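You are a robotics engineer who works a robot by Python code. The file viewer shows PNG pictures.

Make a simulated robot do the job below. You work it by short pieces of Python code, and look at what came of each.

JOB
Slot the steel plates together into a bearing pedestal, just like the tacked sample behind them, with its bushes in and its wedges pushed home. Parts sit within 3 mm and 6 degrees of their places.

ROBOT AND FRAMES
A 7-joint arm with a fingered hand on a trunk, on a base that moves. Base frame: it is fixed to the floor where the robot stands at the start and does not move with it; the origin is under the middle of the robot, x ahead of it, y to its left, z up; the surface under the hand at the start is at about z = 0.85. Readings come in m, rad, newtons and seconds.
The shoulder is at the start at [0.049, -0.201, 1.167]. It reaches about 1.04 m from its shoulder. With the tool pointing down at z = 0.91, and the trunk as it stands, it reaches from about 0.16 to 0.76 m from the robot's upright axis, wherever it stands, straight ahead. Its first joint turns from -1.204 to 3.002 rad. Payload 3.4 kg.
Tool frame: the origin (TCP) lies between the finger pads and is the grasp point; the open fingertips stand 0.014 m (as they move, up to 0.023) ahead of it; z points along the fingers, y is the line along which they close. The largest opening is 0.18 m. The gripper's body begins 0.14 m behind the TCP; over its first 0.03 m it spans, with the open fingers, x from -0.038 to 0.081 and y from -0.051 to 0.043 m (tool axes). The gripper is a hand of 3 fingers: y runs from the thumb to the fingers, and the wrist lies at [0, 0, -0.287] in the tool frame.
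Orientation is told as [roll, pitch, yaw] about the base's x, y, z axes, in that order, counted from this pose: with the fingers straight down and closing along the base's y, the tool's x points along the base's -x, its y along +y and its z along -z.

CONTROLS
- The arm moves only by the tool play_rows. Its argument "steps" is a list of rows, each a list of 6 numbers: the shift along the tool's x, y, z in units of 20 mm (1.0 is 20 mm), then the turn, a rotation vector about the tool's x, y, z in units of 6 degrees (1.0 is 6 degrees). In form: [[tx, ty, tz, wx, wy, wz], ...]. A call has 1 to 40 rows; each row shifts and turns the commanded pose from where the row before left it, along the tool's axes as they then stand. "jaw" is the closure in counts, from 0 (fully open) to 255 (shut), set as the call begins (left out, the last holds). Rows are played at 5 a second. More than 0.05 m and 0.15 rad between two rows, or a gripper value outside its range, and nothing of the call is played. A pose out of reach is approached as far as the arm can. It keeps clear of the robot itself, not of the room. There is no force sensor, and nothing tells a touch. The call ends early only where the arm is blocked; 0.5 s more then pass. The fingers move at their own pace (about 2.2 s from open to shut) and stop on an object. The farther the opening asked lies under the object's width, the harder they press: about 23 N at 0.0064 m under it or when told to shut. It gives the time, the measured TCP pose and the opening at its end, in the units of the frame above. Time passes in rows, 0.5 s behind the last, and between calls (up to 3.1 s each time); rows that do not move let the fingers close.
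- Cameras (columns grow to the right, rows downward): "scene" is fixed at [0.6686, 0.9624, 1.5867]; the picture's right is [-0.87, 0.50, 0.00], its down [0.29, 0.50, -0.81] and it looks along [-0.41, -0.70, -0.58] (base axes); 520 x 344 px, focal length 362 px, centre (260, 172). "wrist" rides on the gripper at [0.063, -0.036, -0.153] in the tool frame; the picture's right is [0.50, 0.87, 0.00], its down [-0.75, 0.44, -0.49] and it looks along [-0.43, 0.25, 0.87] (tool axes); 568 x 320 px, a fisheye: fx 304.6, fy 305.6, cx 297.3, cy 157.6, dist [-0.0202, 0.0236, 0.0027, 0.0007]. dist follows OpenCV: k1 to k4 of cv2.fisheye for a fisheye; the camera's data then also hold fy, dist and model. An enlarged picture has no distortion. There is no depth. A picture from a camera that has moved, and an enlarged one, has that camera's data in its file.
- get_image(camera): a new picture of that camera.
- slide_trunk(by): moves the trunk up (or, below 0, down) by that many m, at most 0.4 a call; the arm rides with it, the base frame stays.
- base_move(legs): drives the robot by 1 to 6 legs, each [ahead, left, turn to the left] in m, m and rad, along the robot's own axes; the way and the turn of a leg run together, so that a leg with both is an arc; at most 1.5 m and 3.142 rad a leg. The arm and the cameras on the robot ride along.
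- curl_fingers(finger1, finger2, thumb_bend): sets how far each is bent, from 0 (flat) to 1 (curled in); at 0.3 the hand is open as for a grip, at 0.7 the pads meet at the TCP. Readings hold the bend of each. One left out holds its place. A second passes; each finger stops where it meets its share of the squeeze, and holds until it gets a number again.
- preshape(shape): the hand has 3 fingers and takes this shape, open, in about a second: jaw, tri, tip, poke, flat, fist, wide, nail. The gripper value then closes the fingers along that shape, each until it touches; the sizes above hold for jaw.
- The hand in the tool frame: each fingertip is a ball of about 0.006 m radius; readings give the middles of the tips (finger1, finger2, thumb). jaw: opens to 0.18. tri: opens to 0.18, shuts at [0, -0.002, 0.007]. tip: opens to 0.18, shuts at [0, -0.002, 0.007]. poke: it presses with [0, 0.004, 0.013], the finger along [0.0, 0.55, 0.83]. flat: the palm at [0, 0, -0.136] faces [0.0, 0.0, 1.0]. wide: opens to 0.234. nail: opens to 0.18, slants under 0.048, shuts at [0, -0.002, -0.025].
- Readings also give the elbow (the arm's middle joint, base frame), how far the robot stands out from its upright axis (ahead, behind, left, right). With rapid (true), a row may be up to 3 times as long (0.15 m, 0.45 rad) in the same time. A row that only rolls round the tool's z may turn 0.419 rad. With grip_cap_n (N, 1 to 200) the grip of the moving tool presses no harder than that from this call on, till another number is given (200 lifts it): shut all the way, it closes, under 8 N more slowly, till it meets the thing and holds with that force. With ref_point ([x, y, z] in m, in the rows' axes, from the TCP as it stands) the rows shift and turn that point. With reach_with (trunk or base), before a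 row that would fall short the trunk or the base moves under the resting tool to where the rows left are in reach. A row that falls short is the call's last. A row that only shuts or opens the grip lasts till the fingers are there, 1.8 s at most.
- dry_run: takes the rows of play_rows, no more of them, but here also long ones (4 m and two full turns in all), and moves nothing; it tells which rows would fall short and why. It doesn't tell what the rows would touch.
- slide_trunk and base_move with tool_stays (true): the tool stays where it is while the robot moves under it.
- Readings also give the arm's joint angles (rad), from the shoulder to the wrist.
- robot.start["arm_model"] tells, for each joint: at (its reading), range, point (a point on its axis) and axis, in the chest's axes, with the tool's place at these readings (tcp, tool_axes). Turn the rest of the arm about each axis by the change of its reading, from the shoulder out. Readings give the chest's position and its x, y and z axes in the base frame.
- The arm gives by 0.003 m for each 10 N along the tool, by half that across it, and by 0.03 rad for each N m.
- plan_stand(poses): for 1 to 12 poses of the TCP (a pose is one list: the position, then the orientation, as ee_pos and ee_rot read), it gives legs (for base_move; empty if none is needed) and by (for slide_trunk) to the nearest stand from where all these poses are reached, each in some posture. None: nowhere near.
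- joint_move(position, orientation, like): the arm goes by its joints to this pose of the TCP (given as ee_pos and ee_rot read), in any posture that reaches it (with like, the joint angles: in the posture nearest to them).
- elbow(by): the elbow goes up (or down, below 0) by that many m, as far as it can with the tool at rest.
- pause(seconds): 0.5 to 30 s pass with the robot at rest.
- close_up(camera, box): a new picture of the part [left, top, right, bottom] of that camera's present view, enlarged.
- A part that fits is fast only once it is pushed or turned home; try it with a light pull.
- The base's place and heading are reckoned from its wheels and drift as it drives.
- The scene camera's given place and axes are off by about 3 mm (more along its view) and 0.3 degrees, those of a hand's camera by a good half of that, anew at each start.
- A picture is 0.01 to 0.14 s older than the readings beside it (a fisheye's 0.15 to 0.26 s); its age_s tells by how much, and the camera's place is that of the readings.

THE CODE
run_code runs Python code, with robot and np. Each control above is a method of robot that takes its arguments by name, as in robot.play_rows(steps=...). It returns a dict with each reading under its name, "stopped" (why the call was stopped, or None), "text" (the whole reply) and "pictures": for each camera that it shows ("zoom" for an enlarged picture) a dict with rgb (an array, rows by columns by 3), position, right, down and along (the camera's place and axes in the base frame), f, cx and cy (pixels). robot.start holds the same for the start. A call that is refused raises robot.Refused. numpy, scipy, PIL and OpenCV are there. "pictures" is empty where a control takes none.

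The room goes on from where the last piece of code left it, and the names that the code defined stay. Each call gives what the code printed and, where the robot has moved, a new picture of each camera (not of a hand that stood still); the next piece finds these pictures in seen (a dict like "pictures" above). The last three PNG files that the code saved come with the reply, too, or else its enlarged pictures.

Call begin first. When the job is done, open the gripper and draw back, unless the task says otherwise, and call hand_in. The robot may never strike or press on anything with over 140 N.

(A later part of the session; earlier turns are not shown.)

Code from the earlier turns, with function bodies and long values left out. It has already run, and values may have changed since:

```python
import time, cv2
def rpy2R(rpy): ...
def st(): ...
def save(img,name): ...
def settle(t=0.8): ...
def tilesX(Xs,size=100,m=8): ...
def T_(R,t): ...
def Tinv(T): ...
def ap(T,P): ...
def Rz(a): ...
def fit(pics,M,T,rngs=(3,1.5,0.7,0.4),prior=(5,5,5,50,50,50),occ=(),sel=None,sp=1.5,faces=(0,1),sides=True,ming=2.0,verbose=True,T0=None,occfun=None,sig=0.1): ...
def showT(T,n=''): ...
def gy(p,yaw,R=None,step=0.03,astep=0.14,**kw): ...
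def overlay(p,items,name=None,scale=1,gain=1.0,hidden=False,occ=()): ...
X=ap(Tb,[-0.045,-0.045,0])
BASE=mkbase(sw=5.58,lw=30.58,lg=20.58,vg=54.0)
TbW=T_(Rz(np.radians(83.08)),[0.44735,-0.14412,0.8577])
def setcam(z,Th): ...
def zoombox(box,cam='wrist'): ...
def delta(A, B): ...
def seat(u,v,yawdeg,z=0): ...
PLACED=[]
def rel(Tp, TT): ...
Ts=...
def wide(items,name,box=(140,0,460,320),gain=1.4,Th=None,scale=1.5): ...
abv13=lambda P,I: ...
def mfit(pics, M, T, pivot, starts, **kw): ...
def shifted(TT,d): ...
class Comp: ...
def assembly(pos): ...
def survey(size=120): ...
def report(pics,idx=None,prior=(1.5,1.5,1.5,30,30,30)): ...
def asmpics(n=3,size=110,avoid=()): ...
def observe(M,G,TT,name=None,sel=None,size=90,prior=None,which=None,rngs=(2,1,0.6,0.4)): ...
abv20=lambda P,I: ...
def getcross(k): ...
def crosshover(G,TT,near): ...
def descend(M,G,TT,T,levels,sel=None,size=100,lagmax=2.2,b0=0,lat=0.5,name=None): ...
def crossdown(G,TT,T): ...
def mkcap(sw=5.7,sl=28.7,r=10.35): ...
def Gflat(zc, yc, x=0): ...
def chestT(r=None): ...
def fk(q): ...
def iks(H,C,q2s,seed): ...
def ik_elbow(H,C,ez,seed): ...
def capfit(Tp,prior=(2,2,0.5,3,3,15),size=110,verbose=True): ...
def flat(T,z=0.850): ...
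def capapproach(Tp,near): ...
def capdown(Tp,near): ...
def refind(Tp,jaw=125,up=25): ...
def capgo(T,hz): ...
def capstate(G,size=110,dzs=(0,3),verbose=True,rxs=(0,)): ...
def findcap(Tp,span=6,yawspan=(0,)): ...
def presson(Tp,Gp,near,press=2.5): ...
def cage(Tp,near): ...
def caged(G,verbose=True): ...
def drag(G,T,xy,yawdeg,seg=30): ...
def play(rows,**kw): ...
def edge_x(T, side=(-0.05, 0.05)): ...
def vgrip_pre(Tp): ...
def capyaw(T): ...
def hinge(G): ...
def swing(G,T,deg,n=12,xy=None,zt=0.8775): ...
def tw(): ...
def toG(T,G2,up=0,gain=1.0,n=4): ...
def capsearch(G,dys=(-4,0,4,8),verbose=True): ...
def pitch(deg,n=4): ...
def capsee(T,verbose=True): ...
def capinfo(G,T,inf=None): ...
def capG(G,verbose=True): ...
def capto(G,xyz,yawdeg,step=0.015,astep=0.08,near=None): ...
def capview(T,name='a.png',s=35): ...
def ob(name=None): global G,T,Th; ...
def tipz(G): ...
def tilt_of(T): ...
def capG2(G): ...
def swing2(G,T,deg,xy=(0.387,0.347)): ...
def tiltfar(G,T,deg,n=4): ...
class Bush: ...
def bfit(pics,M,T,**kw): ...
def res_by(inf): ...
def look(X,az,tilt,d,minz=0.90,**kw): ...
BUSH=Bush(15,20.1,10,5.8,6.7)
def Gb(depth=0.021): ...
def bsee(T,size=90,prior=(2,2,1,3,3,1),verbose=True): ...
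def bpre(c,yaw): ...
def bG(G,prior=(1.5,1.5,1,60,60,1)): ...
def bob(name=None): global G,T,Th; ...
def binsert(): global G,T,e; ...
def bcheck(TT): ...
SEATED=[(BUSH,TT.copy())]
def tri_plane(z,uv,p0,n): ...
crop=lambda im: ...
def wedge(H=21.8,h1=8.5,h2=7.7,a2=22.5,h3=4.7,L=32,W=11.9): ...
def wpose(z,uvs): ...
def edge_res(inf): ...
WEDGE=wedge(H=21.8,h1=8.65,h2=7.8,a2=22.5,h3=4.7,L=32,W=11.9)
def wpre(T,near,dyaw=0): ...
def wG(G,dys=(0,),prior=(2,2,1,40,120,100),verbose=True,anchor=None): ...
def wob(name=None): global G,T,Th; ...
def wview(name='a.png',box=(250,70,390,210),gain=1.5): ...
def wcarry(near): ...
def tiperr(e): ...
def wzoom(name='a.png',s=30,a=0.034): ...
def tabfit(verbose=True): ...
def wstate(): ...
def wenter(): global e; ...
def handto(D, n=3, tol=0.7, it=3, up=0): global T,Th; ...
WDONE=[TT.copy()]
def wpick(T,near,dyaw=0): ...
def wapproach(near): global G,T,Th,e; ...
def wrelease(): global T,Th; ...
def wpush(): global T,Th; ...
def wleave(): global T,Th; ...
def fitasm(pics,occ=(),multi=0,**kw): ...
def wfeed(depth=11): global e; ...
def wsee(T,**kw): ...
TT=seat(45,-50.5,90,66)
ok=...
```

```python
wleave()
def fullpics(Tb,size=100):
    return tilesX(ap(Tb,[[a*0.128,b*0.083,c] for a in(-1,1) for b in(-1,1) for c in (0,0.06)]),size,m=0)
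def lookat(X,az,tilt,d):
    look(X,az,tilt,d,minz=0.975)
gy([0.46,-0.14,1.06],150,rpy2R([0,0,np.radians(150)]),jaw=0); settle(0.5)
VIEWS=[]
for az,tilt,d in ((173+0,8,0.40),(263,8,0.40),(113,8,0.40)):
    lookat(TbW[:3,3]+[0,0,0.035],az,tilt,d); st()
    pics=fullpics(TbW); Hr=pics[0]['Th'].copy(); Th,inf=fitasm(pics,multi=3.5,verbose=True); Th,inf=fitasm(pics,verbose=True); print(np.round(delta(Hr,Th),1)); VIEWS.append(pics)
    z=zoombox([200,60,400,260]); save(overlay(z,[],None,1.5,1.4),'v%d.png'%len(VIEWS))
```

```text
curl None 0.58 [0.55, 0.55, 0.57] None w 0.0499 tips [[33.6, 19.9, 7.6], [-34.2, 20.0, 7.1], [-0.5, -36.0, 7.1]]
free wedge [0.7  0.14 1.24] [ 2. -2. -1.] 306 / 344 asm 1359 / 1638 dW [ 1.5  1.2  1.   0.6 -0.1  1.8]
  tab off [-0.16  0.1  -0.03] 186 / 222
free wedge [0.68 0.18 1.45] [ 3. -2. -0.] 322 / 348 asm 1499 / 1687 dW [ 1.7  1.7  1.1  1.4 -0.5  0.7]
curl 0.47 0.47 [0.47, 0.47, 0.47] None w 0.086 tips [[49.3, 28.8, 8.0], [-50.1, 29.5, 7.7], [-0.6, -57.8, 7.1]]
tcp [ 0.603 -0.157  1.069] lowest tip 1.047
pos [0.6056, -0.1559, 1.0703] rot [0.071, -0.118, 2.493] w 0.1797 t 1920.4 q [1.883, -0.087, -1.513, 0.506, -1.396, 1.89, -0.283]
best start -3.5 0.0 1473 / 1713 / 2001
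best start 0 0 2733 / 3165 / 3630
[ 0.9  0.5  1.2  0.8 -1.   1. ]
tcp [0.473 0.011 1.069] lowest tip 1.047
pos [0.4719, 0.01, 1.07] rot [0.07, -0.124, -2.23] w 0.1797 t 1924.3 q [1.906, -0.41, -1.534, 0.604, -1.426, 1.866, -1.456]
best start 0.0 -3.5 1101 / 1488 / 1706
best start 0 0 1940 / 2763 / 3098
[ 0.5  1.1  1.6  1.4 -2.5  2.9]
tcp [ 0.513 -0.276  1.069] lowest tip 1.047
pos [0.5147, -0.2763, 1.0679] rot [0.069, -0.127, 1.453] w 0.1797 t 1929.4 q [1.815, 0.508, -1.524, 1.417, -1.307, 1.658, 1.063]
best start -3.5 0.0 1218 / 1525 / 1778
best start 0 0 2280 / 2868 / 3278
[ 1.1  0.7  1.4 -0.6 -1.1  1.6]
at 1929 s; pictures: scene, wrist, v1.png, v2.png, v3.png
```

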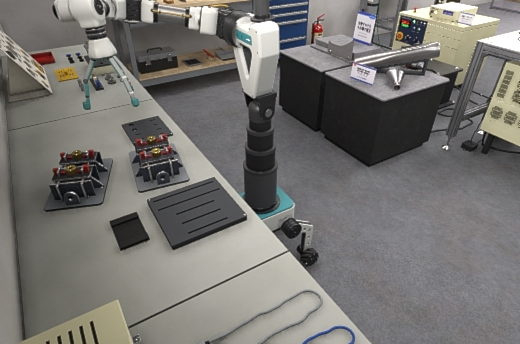

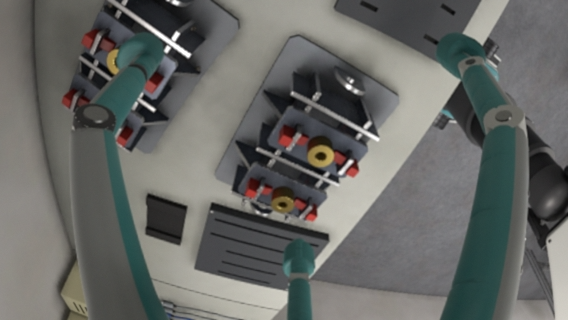

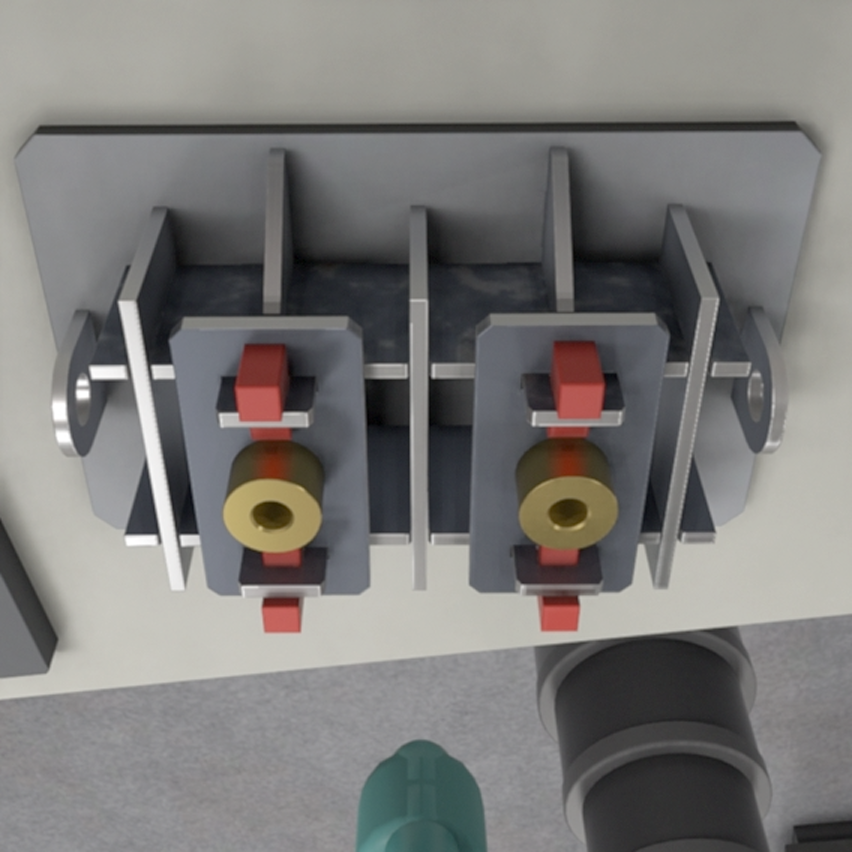

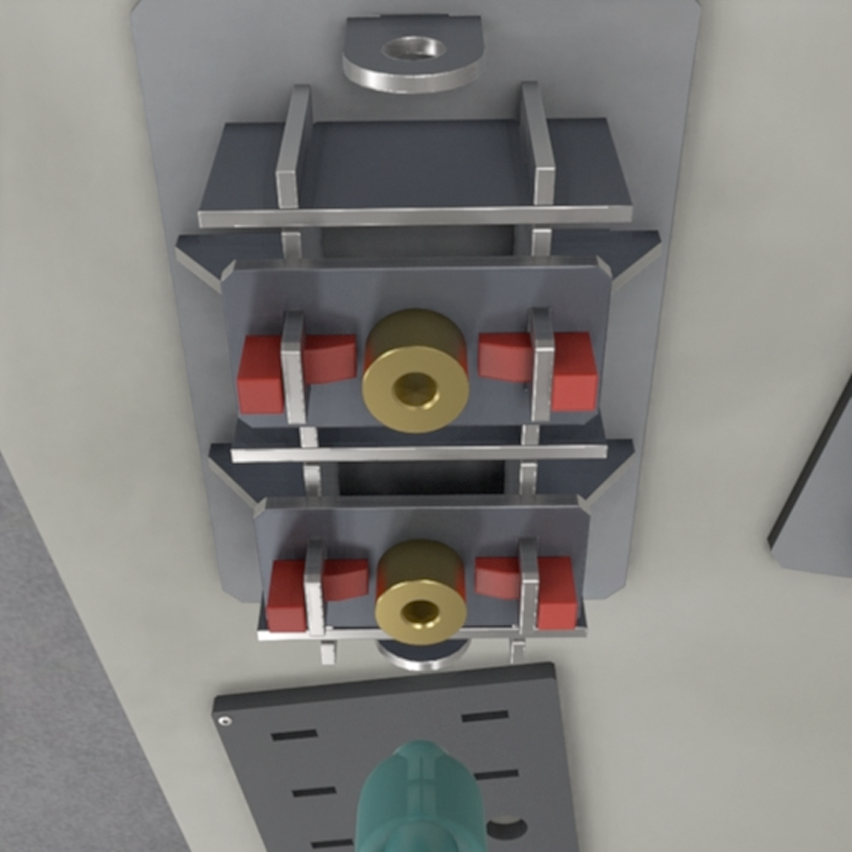

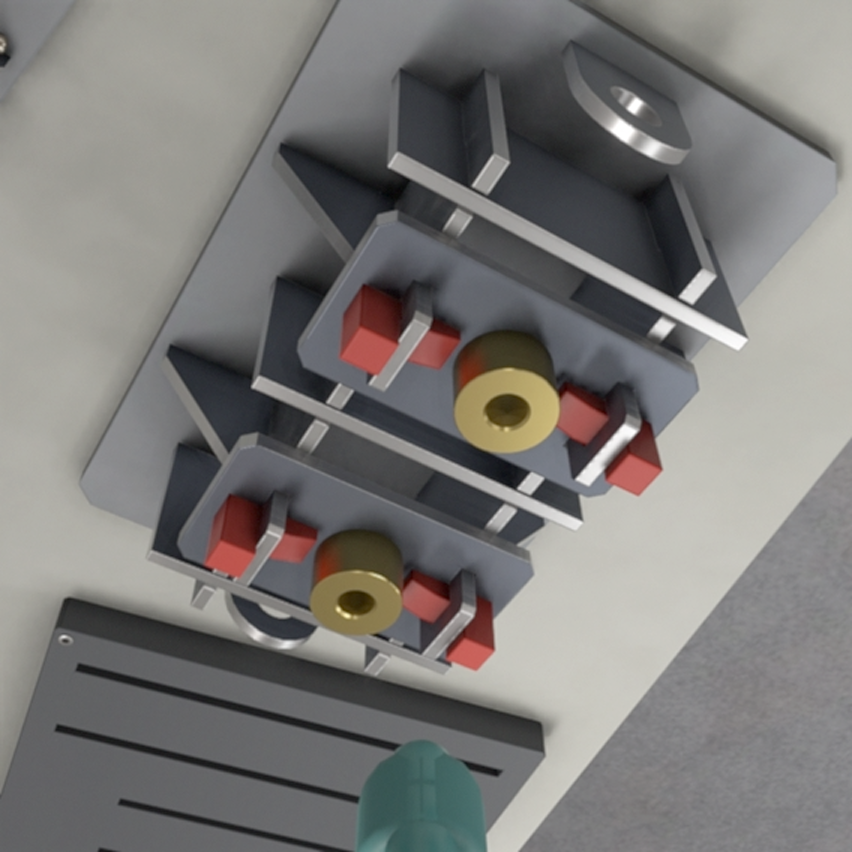

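```python
def fullreport(views,tag):
    allp=[z for v in views for z in v]
    Tb_,inf=fit(allp,BASE,TbW,sel=lambda P,I:(I[:,2]==1),prior=(2,2,1,3,3,10),rngs=(1.5,0.8,0.5),occ=PLACED,verbose=False); print(tag,'base',np.round(rel(Tb_,TbW),1),inf['n'],'/',inf['nv'])
    items=PLACED+[(BUSH,t) for _,t in SEATED[:2]]+[(WEDGE,t) for t in WDONE]; out=[]
    for k,(M,Tk) in enumerate(items):
        if M is BUSH: M.eyes=[]
        occ=[p for j,p in enumerate(items) if j!=k]+[(BASE,TbW)]
        T,inf=fit(allp,M,Tk,sel=(lambda P,I:P[:,1]>1) if M.vert else None,prior=(2,2,2,40,40,40 if M is not BUSH else 1),rngs=(2,1.2,0.8,0.5),sp=1.0,occ=occ,verbose=False,sig=0.15)
        e=rel(Tinv(Tb_)@T,Tinv(TbW)@Tk); out.append(e); print('  ',k,M.name,np.round(e[:3],1),np.round(np.degrees(e[3:]/1000),1),inf['n'],'/',inf['nv'])
    return np.array(out)
E1=fullreport(VIEWS,'mine'); print(np.round(Ts,3) if isinstance(Ts,np.ndarray) else type(Ts))
Tsm=T_(Rz(np.radians(71.8)),[0.696,-0.175,TbW[2,3]])
look(Tsm[:3,3]+[0,0,0.035],102,8,0.40,minz=0.975); st()
X=TbW@Tinv(Tsm); sp_=fullpics(Tsm); wide([(M,Tinv(X)@t) for M,t in [(BASE,TbW)]+PLACED],'a.png',box=(190,50,410,270))
```

```text
mine base [ 0.3  0.   0.4  2.7 -2.3  0.2] 922 / 1350
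   0 gusset [ 0.7 -0.2  0.4] [ 0.5  0.1 -0.7] 273 / 369
   1 gusset [ 0.7 -0.1  0.5] [-0.2 -0.  -0. ] 296 / 357
   2 gusset [-0.   0.5 -0. ] [ 0.9  0.2 -1.4] 81 / 83
   3 gusset [ 0.   0.1 -0.1] [ 0.5  0.2 -0.7] 110 / 121
   4 lug [ 0.  -0.4  0.1] [-0.2 -0.2 -0.2] 416 / 467
   5 lug [-0.1 -0.2 -0.2] [ 0.1 -0.1 -0.2] 393 / 476
   6 web [-0.5 -0.3 -0.1] [-0.3  0.2 -0. ] 1538 / 2000
   7 web [ 0.4  0.2 -0.3] [ 0.3 -0.1  0. ] 1589 / 2062
   8 cross [ 0.1 -0.3 -0.9] [-0.3 -0.3 -0.1] 956 / 1066
   9 cross [-0.2  0.2 -0.8] [ 0.2  0.3 -0.1] 941 / 1132
   10 cross [-0.  -0.1 -1.1] [-0.1 -0.1 -0.1] 916 / 1190
   11 cap [ 0.4 -0.   0.3] [-1.2  0.1 -0.2] 876 / 1454
   12 cap [-0.2 -0.2 -0.2] [-0.1  0.1 -0. ] 823 / 1485
   13 bush [ 0.8  0.1 -0.1] [ 0.   0.1 -0. ] 360 / 502
   14 bush [0.4 0.3 0.1] [ 0.4  0.  -0. ] 418 / 502
   15 wedge [ 0.5 -0.6  0.2] [-0.2 -0.3  0.1] 266 / 319
   16 wedge [0.6 0.1 0.9] [-0.2  0.6  0.2] 283 / 386
   17 wedge [0.4 0.2 0.2] [ 0.  -0.3 -0.1] 257 / 324
   18 wedge [1.2 0.1 0.1] [ 0.3 -0.  -0.1] 249 / 382
[[ 0.322 -0.947 -0.     0.696]
 [ 0.947  0.322  0.001 -0.175]
 [-0.001 -0.     1.     0.858]
 [ 0.     0.     0.     1.   ]]
tcp [ 0.734 -0.314  1.069] lowest tip 1.047
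DRY: would fall short: row 8 (row 8: joint 4 at its end (1 is at the shoulder); short by 0.019 m and 0.017 rad; the last pose is in reach with the trunk moved by -0.15 m; with reach_with the robot looks for a place from which the rows are in reach)
fingertips at the last pose, as now bent (base frame): [[0.662, -0.377, 1.056], [0.714, -0.219, 1.076], [0.825, -0.342, 1.057]]
Traceback (most recent call last):
  File "code215", line 13, in <module>
    look(Tsm[:3,3]+[0,0,0.035],102,8,0.40,minz=0.975); st()
    ~~~~^^^^^^^^^^^^^^^^^^^^^^^^^^^^^^^^^^^^^^^^^^^^^
  File "code172", line 12, in look
    gy(p,az-30,R,**kw); settle(0.7)
    ~~^^^^^^^^^^^^^^^^
  File "code17", line 22, in gy
    if not check(rows): raise RuntimeError('not in reach')
                        ^^^^^^^^^^^^^^^^^^^^^^^^^^^^^^^^^^
RuntimeError: not in reach
at 1929 s; pictures: scene, wrist
```

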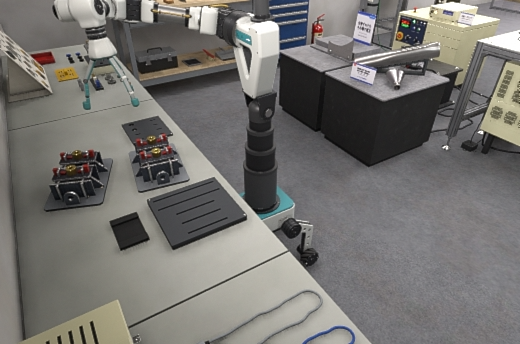

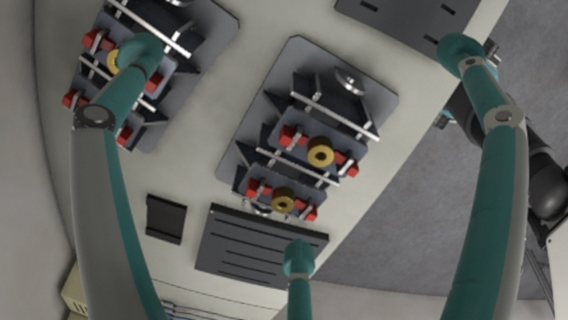

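```python
Tsm=T_(Rz(np.arctan2(Ts[1,0],Ts[0,0])),[Ts[0,3],Ts[1,3],TbW[2,3]]); X=TbW@Tinv(Tsm); SV=[]
for az,tilt,d in ((71,6,0.38),(270,6,0.38)):
    look(Tsm[:3,3]+[0,0,0.035],az,tilt,d,minz=0.975); st()
    pics=fullpics(Tsm); H0=X@pics[0]['Th']
    for z in pics: setcam(z,H0)
    Th,inf=fitasm(pics,multi=7,prior=(4,4,2,4,4,20),verbose=True); Th,inf=fitasm(pics,verbose=True); print(np.round(delta(H0,Th),1)); SV.append(pics)
    z=zoombox([200,60,400,260]); save(overlay(z,[],None,1.5,1.4),'s%d.png'%len(SV))
E2=fullreport(SV,'sample')
```

```text
tcp [ 0.66  -0.291  1.058] lowest tip 1.038
pos [0.6603, -0.2906, 1.0563] rot [0.051, -0.089, 0.713] w 0.1797 t 1931.9 q [1.843, 0.305, -1.609, 0.873, -1.374, 1.635, 1.449]
best start 0.0 -3.5 1106 / 1466 / 1718
best start 0 0 2068 / 2723 / 3107
[-0.1  3.   1.3 -3.4 -0.2  0.8]
tcp [ 0.704 -0.034  1.058] lowest tip 1.038
DRY: would fall short: row 12, 13, 14, 15, 16, 17, 18, 19, 20, 21, 22, 23, 24, 25, 26 (row 12: joint 4 at its end (1 is at the shoulder); short by 0.006 m and 0.07 rad; no clear posture reaches the last pose from here; it does with the base 0.2 m ahead and 0.0 to the left; with reach_with the robot looks for a place from which the rows are in reach)
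fingertips at the last pose, as now bent (base frame): [[0.788, 0.013, 1.048], [0.704, -0.132, 1.064], [0.621, 0.012, 1.048]]
Traceback (most recent call last):
  File "code216", line 3, in <module>
    look(Tsm[:3,3]+[0,0,0.035],az,tilt,d,minz=0.975); st()
    ~~~~^^^^^^^^^^^^^^^^^^^^^^^^^^^^^^^^^^^^^^^^^^^^
  File "code172", line 12, in look
    gy(p,az-30,R,**kw); settle(0.7)
    ~~^^^^^^^^^^^^^^^^
  File "code17", line 22, in gy
    if not check(rows): raise RuntimeError('not in reach')
                        ^^^^^^^^^^^^^^^^^^^^^^^^^^^^^^^^^^
RuntimeError: not in reach
at 1932 s; pictures: scene, wrist, s1.png
```

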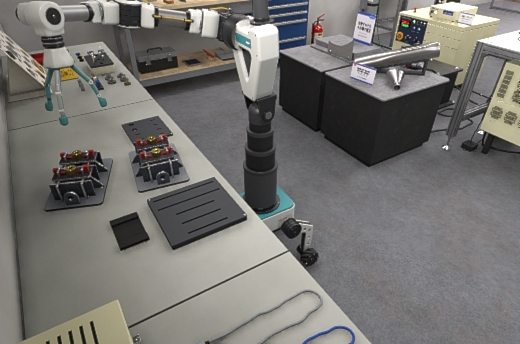

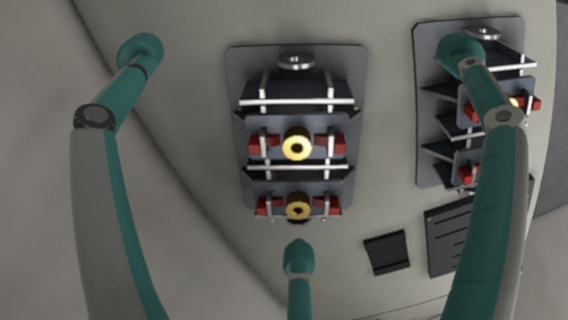

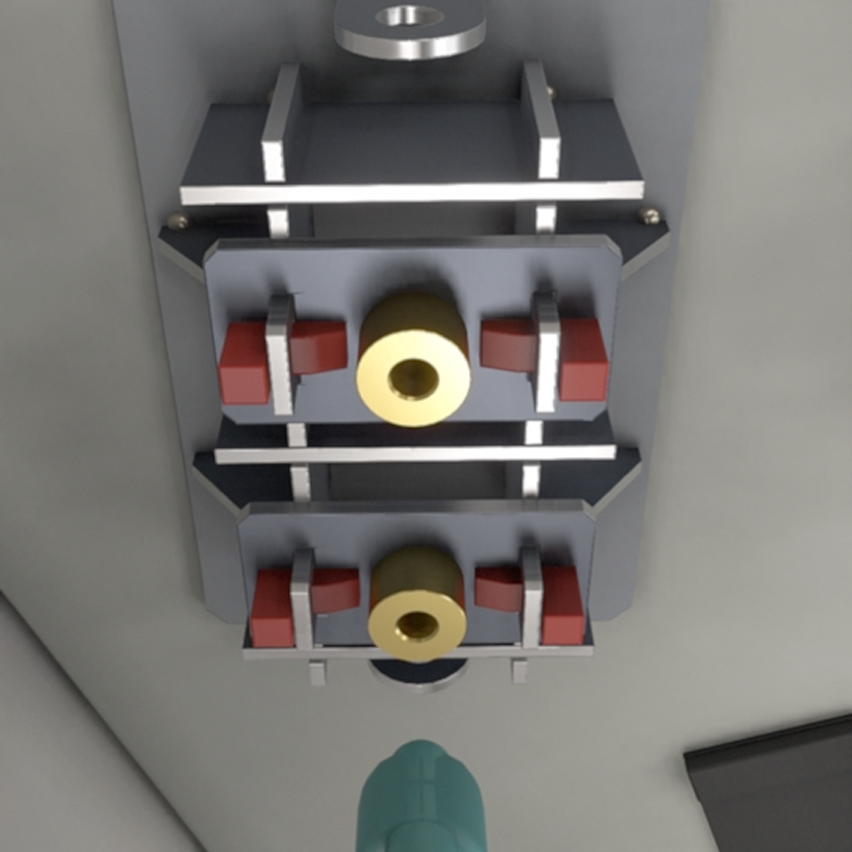

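```python
gy([0.56,-0.2,1.07],170,rpy2R([0,0,np.radians(170)]))
look(Tsm[:3,3]+[0,0,0.035],315,6,0.38,minz=0.975); st()
pics=fullpics(Tsm); H0=X@pics[0]['Th']
for z in pics: setcam(z,H0)
Th,inf=fitasm(pics,multi=7,prior=(4,4,2,4,4,20),verbose=True); Th,inf=fitasm(pics,verbose=True); print(np.round(delta(H0,Th),1)); SV.append(pics)
z=zoombox([200,60,400,260]); save(overlay(z,[],None,1.5,1.4),'s2.png')
E2=fullreport(SV,'sample')
D=E1-E2; print('mine - sample: mm',np.round(np.linalg.norm(D[:,:3],axis=1),1),'deg',np.round(np.degrees(np.linalg.norm(D[:,3:],axis=1)/1000),1))
```

```text
tcp [ 0.611 -0.073  1.058] lowest tip 1.038
pos [0.6118, -0.0739, 1.0577] rot [0.05, -0.095, -1.315] w 0.1797 t 1941.0 q [1.881, -0.281, -1.564, 0.445, -1.527, 1.751, -2.669]
best start 0.0 -3.5 1435 / 1709 / 1937
best start 0 0 2696 / 3164 / 3530
[ 0.9  1.2 -0.2  1.4 -0.1  1.9]
sample base [-0.4  0.  -0.2  6.  -2.2 -0. ] 508 / 972
   0 gusset [0.  0.7 0.6] [ 0.2 -0.4 -0.5] 72 / 76
   1 gusset [0.1 0.7 0.8] [ 0.2 -0.2 -0.5] 67 / 70
   2 gusset [ 0.  -0.3  0.3] [ 0.1  0.5 -0.1] 168 / 216
   3 gusset [-0.  -0.4 -0.1] [-0.   0.2  0.1] 202 / 218
   4 lug [0.1 0.4 0.5] [-0.3 -0.5 -0. ] 266 / 318
   5 lug [ 0.2  0.5 -0.3] [-0.1 -0.4  0.1] 229 / 279
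   6 web [ 0.5 -0.1  0.5] [-0.4  0.   0. ] 1040 / 1362
   7 web [-0.4  0.  -0. ] [ 0.3 -0.1 -0. ] 924 / 1304
   8 cross [ 0.1  0.3 -0.4] [-0.2 -0.4  0. ] 634 / 725
   9 cross [-0.1 -0.3 -0.6] [0.1 0.4 0. ] 609 / 822
   10 cross [ 0.2  0.4 -0.9] [-0.1 -0.5  0. ] 606 / 695
   11 cap [-0.6  0.6  0.8] [-1.  -0.3 -0. ] 715 / 995
   12 cap [-0.5  0.3  0.6] [ 0.2 -0.4 -0.1] 593 / 980
   13 bush [ 0.2 -0.6  0.5] [-0.  1.  0.] 294 / 336
   14 bush [ 0.3 -0.5  0.8] [0.6 1.  0. ] 278 / 340
   15 wedge [0.2 0.2 0.8] [-1.  -0.4  0.8] 185 / 255
   16 wedge [ 1.2 -0.7  1.5] [-0.   0.7  0.3] 151 / 216
   17 wedge [0.3 0.3 0.4] [-0.9 -0.6  0.2] 217 / 255
   18 wedge [ 0.9 -0.3  1.3] [ 0.8  0.8 -0.1] 180 / 216
mine - sample: mm [1.1 1.  0.9 0.5 0.9 0.7 1.1 0.8 0.8 0.6 0.6 1.3 1.  1.1 1.1 1.  1.2 0.3 1.3] deg [0.6 0.7 1.6 0.9 0.3 0.5 0.2 0.1 0.2 0.2 0.4 0.6 0.6 0.9 1.  1.  0.3 1.  0.9]
at 1941 s; pictures: scene, wrist, s2.png
```

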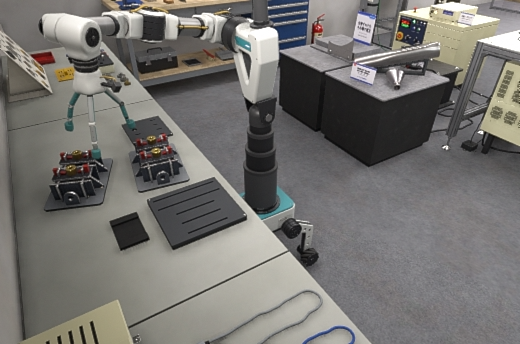

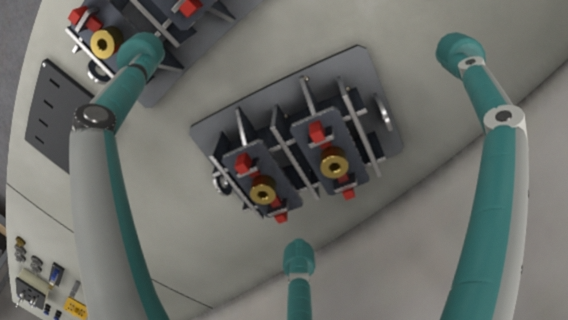

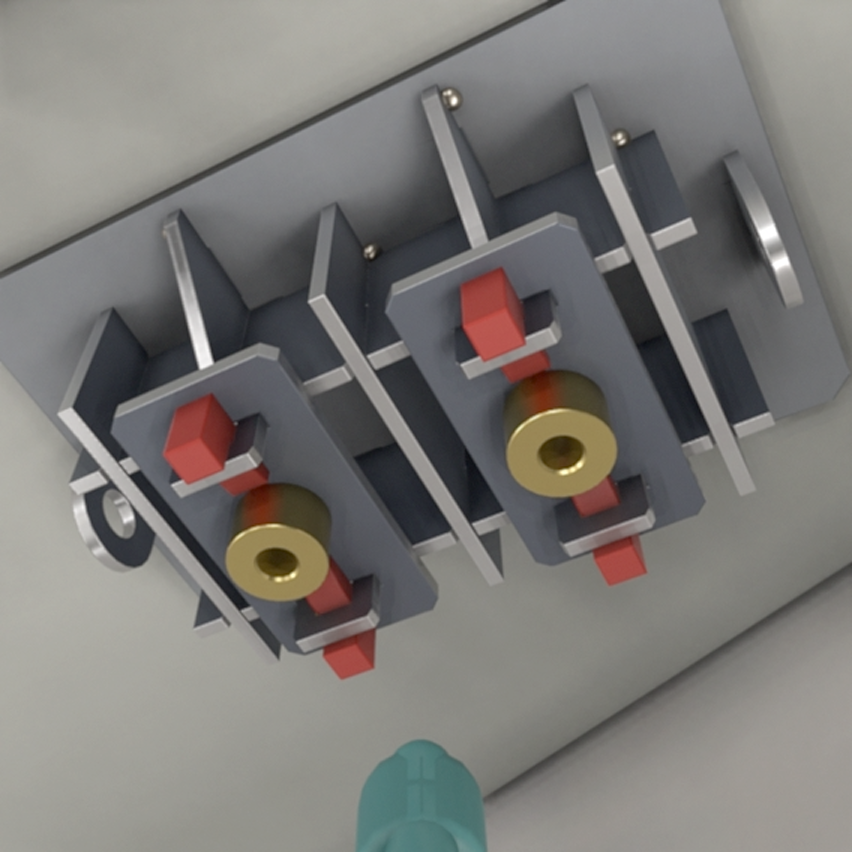

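```python
gy([0.45,-0.30,1.10],200,rpy2R([0,0,np.radians(200)]))
gy([0.36,-0.42,1.12],150,rpy2R([0,0,np.radians(150)]),jaw=0,grip_cap_n=200); settle(3.0); st()
a=robot.start['pictures']['scene']['rgb']; b=robot.get_image(camera='scene')['pictures']['scene']['rgb']
up=lambda im: cv2.resize(im[30:344,0:320],None,fx=2,fy=2,interpolation=cv2.INTER_CUBIC)
d=(np.abs(a.astype(int)-b.astype(int)).clip(0,60)*4).astype(np.uint8)
save(np.hstack([up(a),up(b),up(d)]),'cmp.png')
z=robot.close_up(camera='scene',box=[35,115,195,221])['pictures']['zoom']; save(cv2.resize(z['rgb'],None,fx=2,fy=2,interpolation=cv2.INTER_CUBIC),'end.png')
```

```text
pos [0.3606, -0.4196, 1.1228] rot [0.001, -0.001, 2.623] w 0.1797 t 1949.4 q [2.143, 0.906, -1.56, 1.955, -1.131, 1.822, 0.063]
at 1949 s; pictures: scene, wrist, cmp.png, end.png
```

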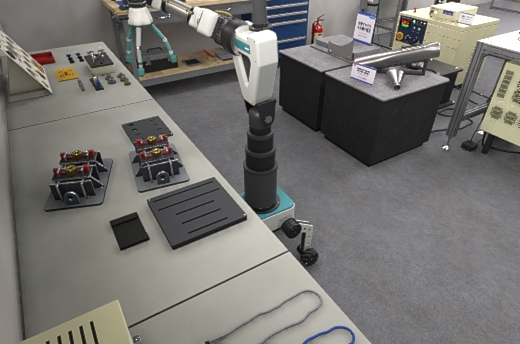

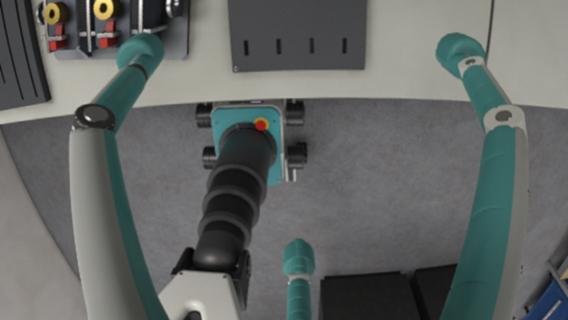

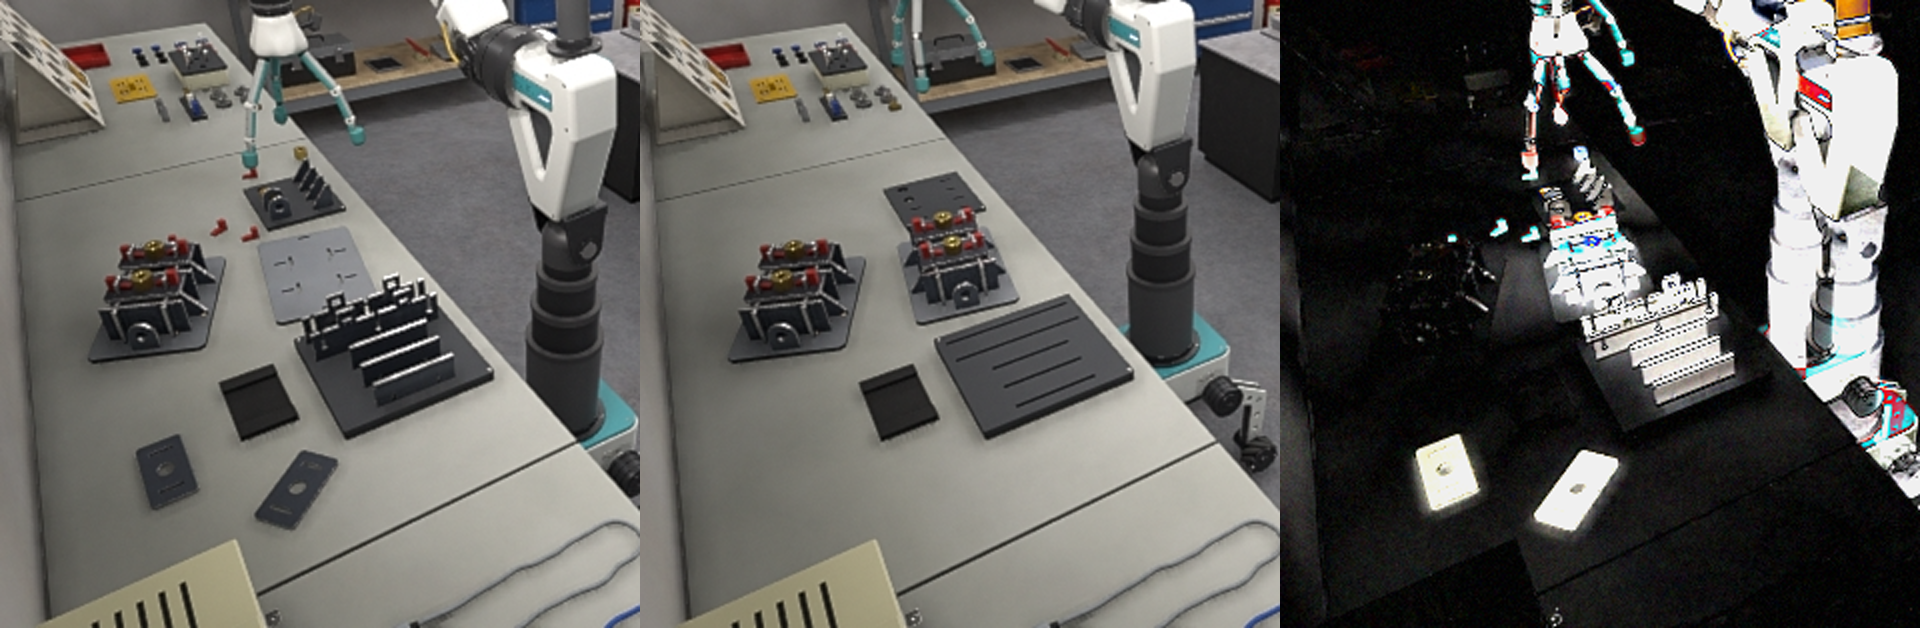

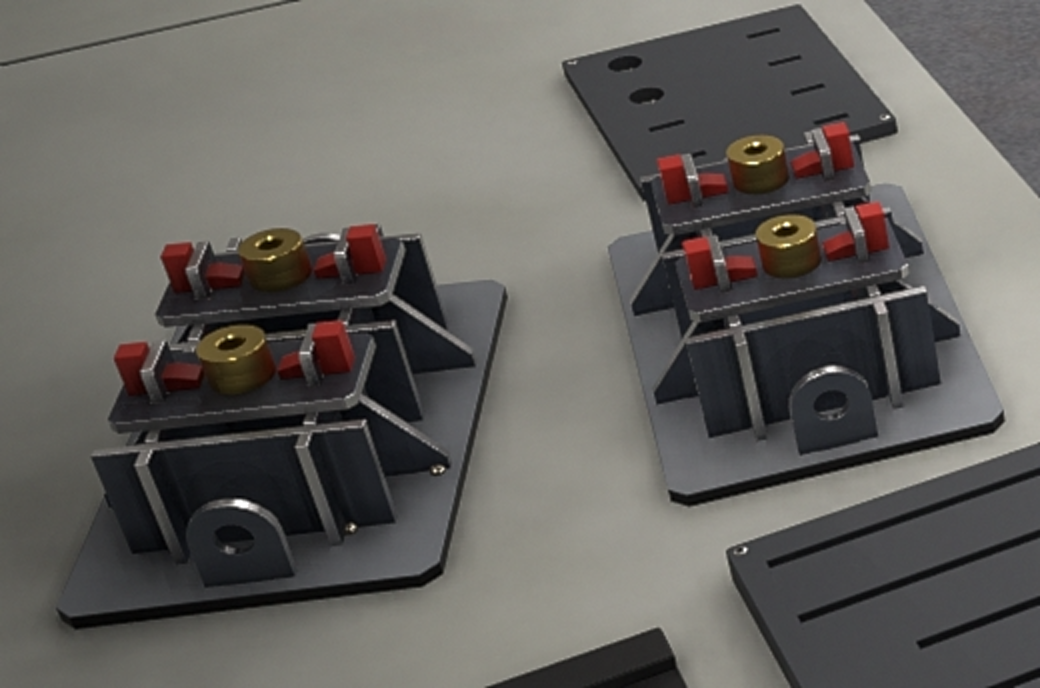

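Request:
hand_in()

```text
Handed in.
```

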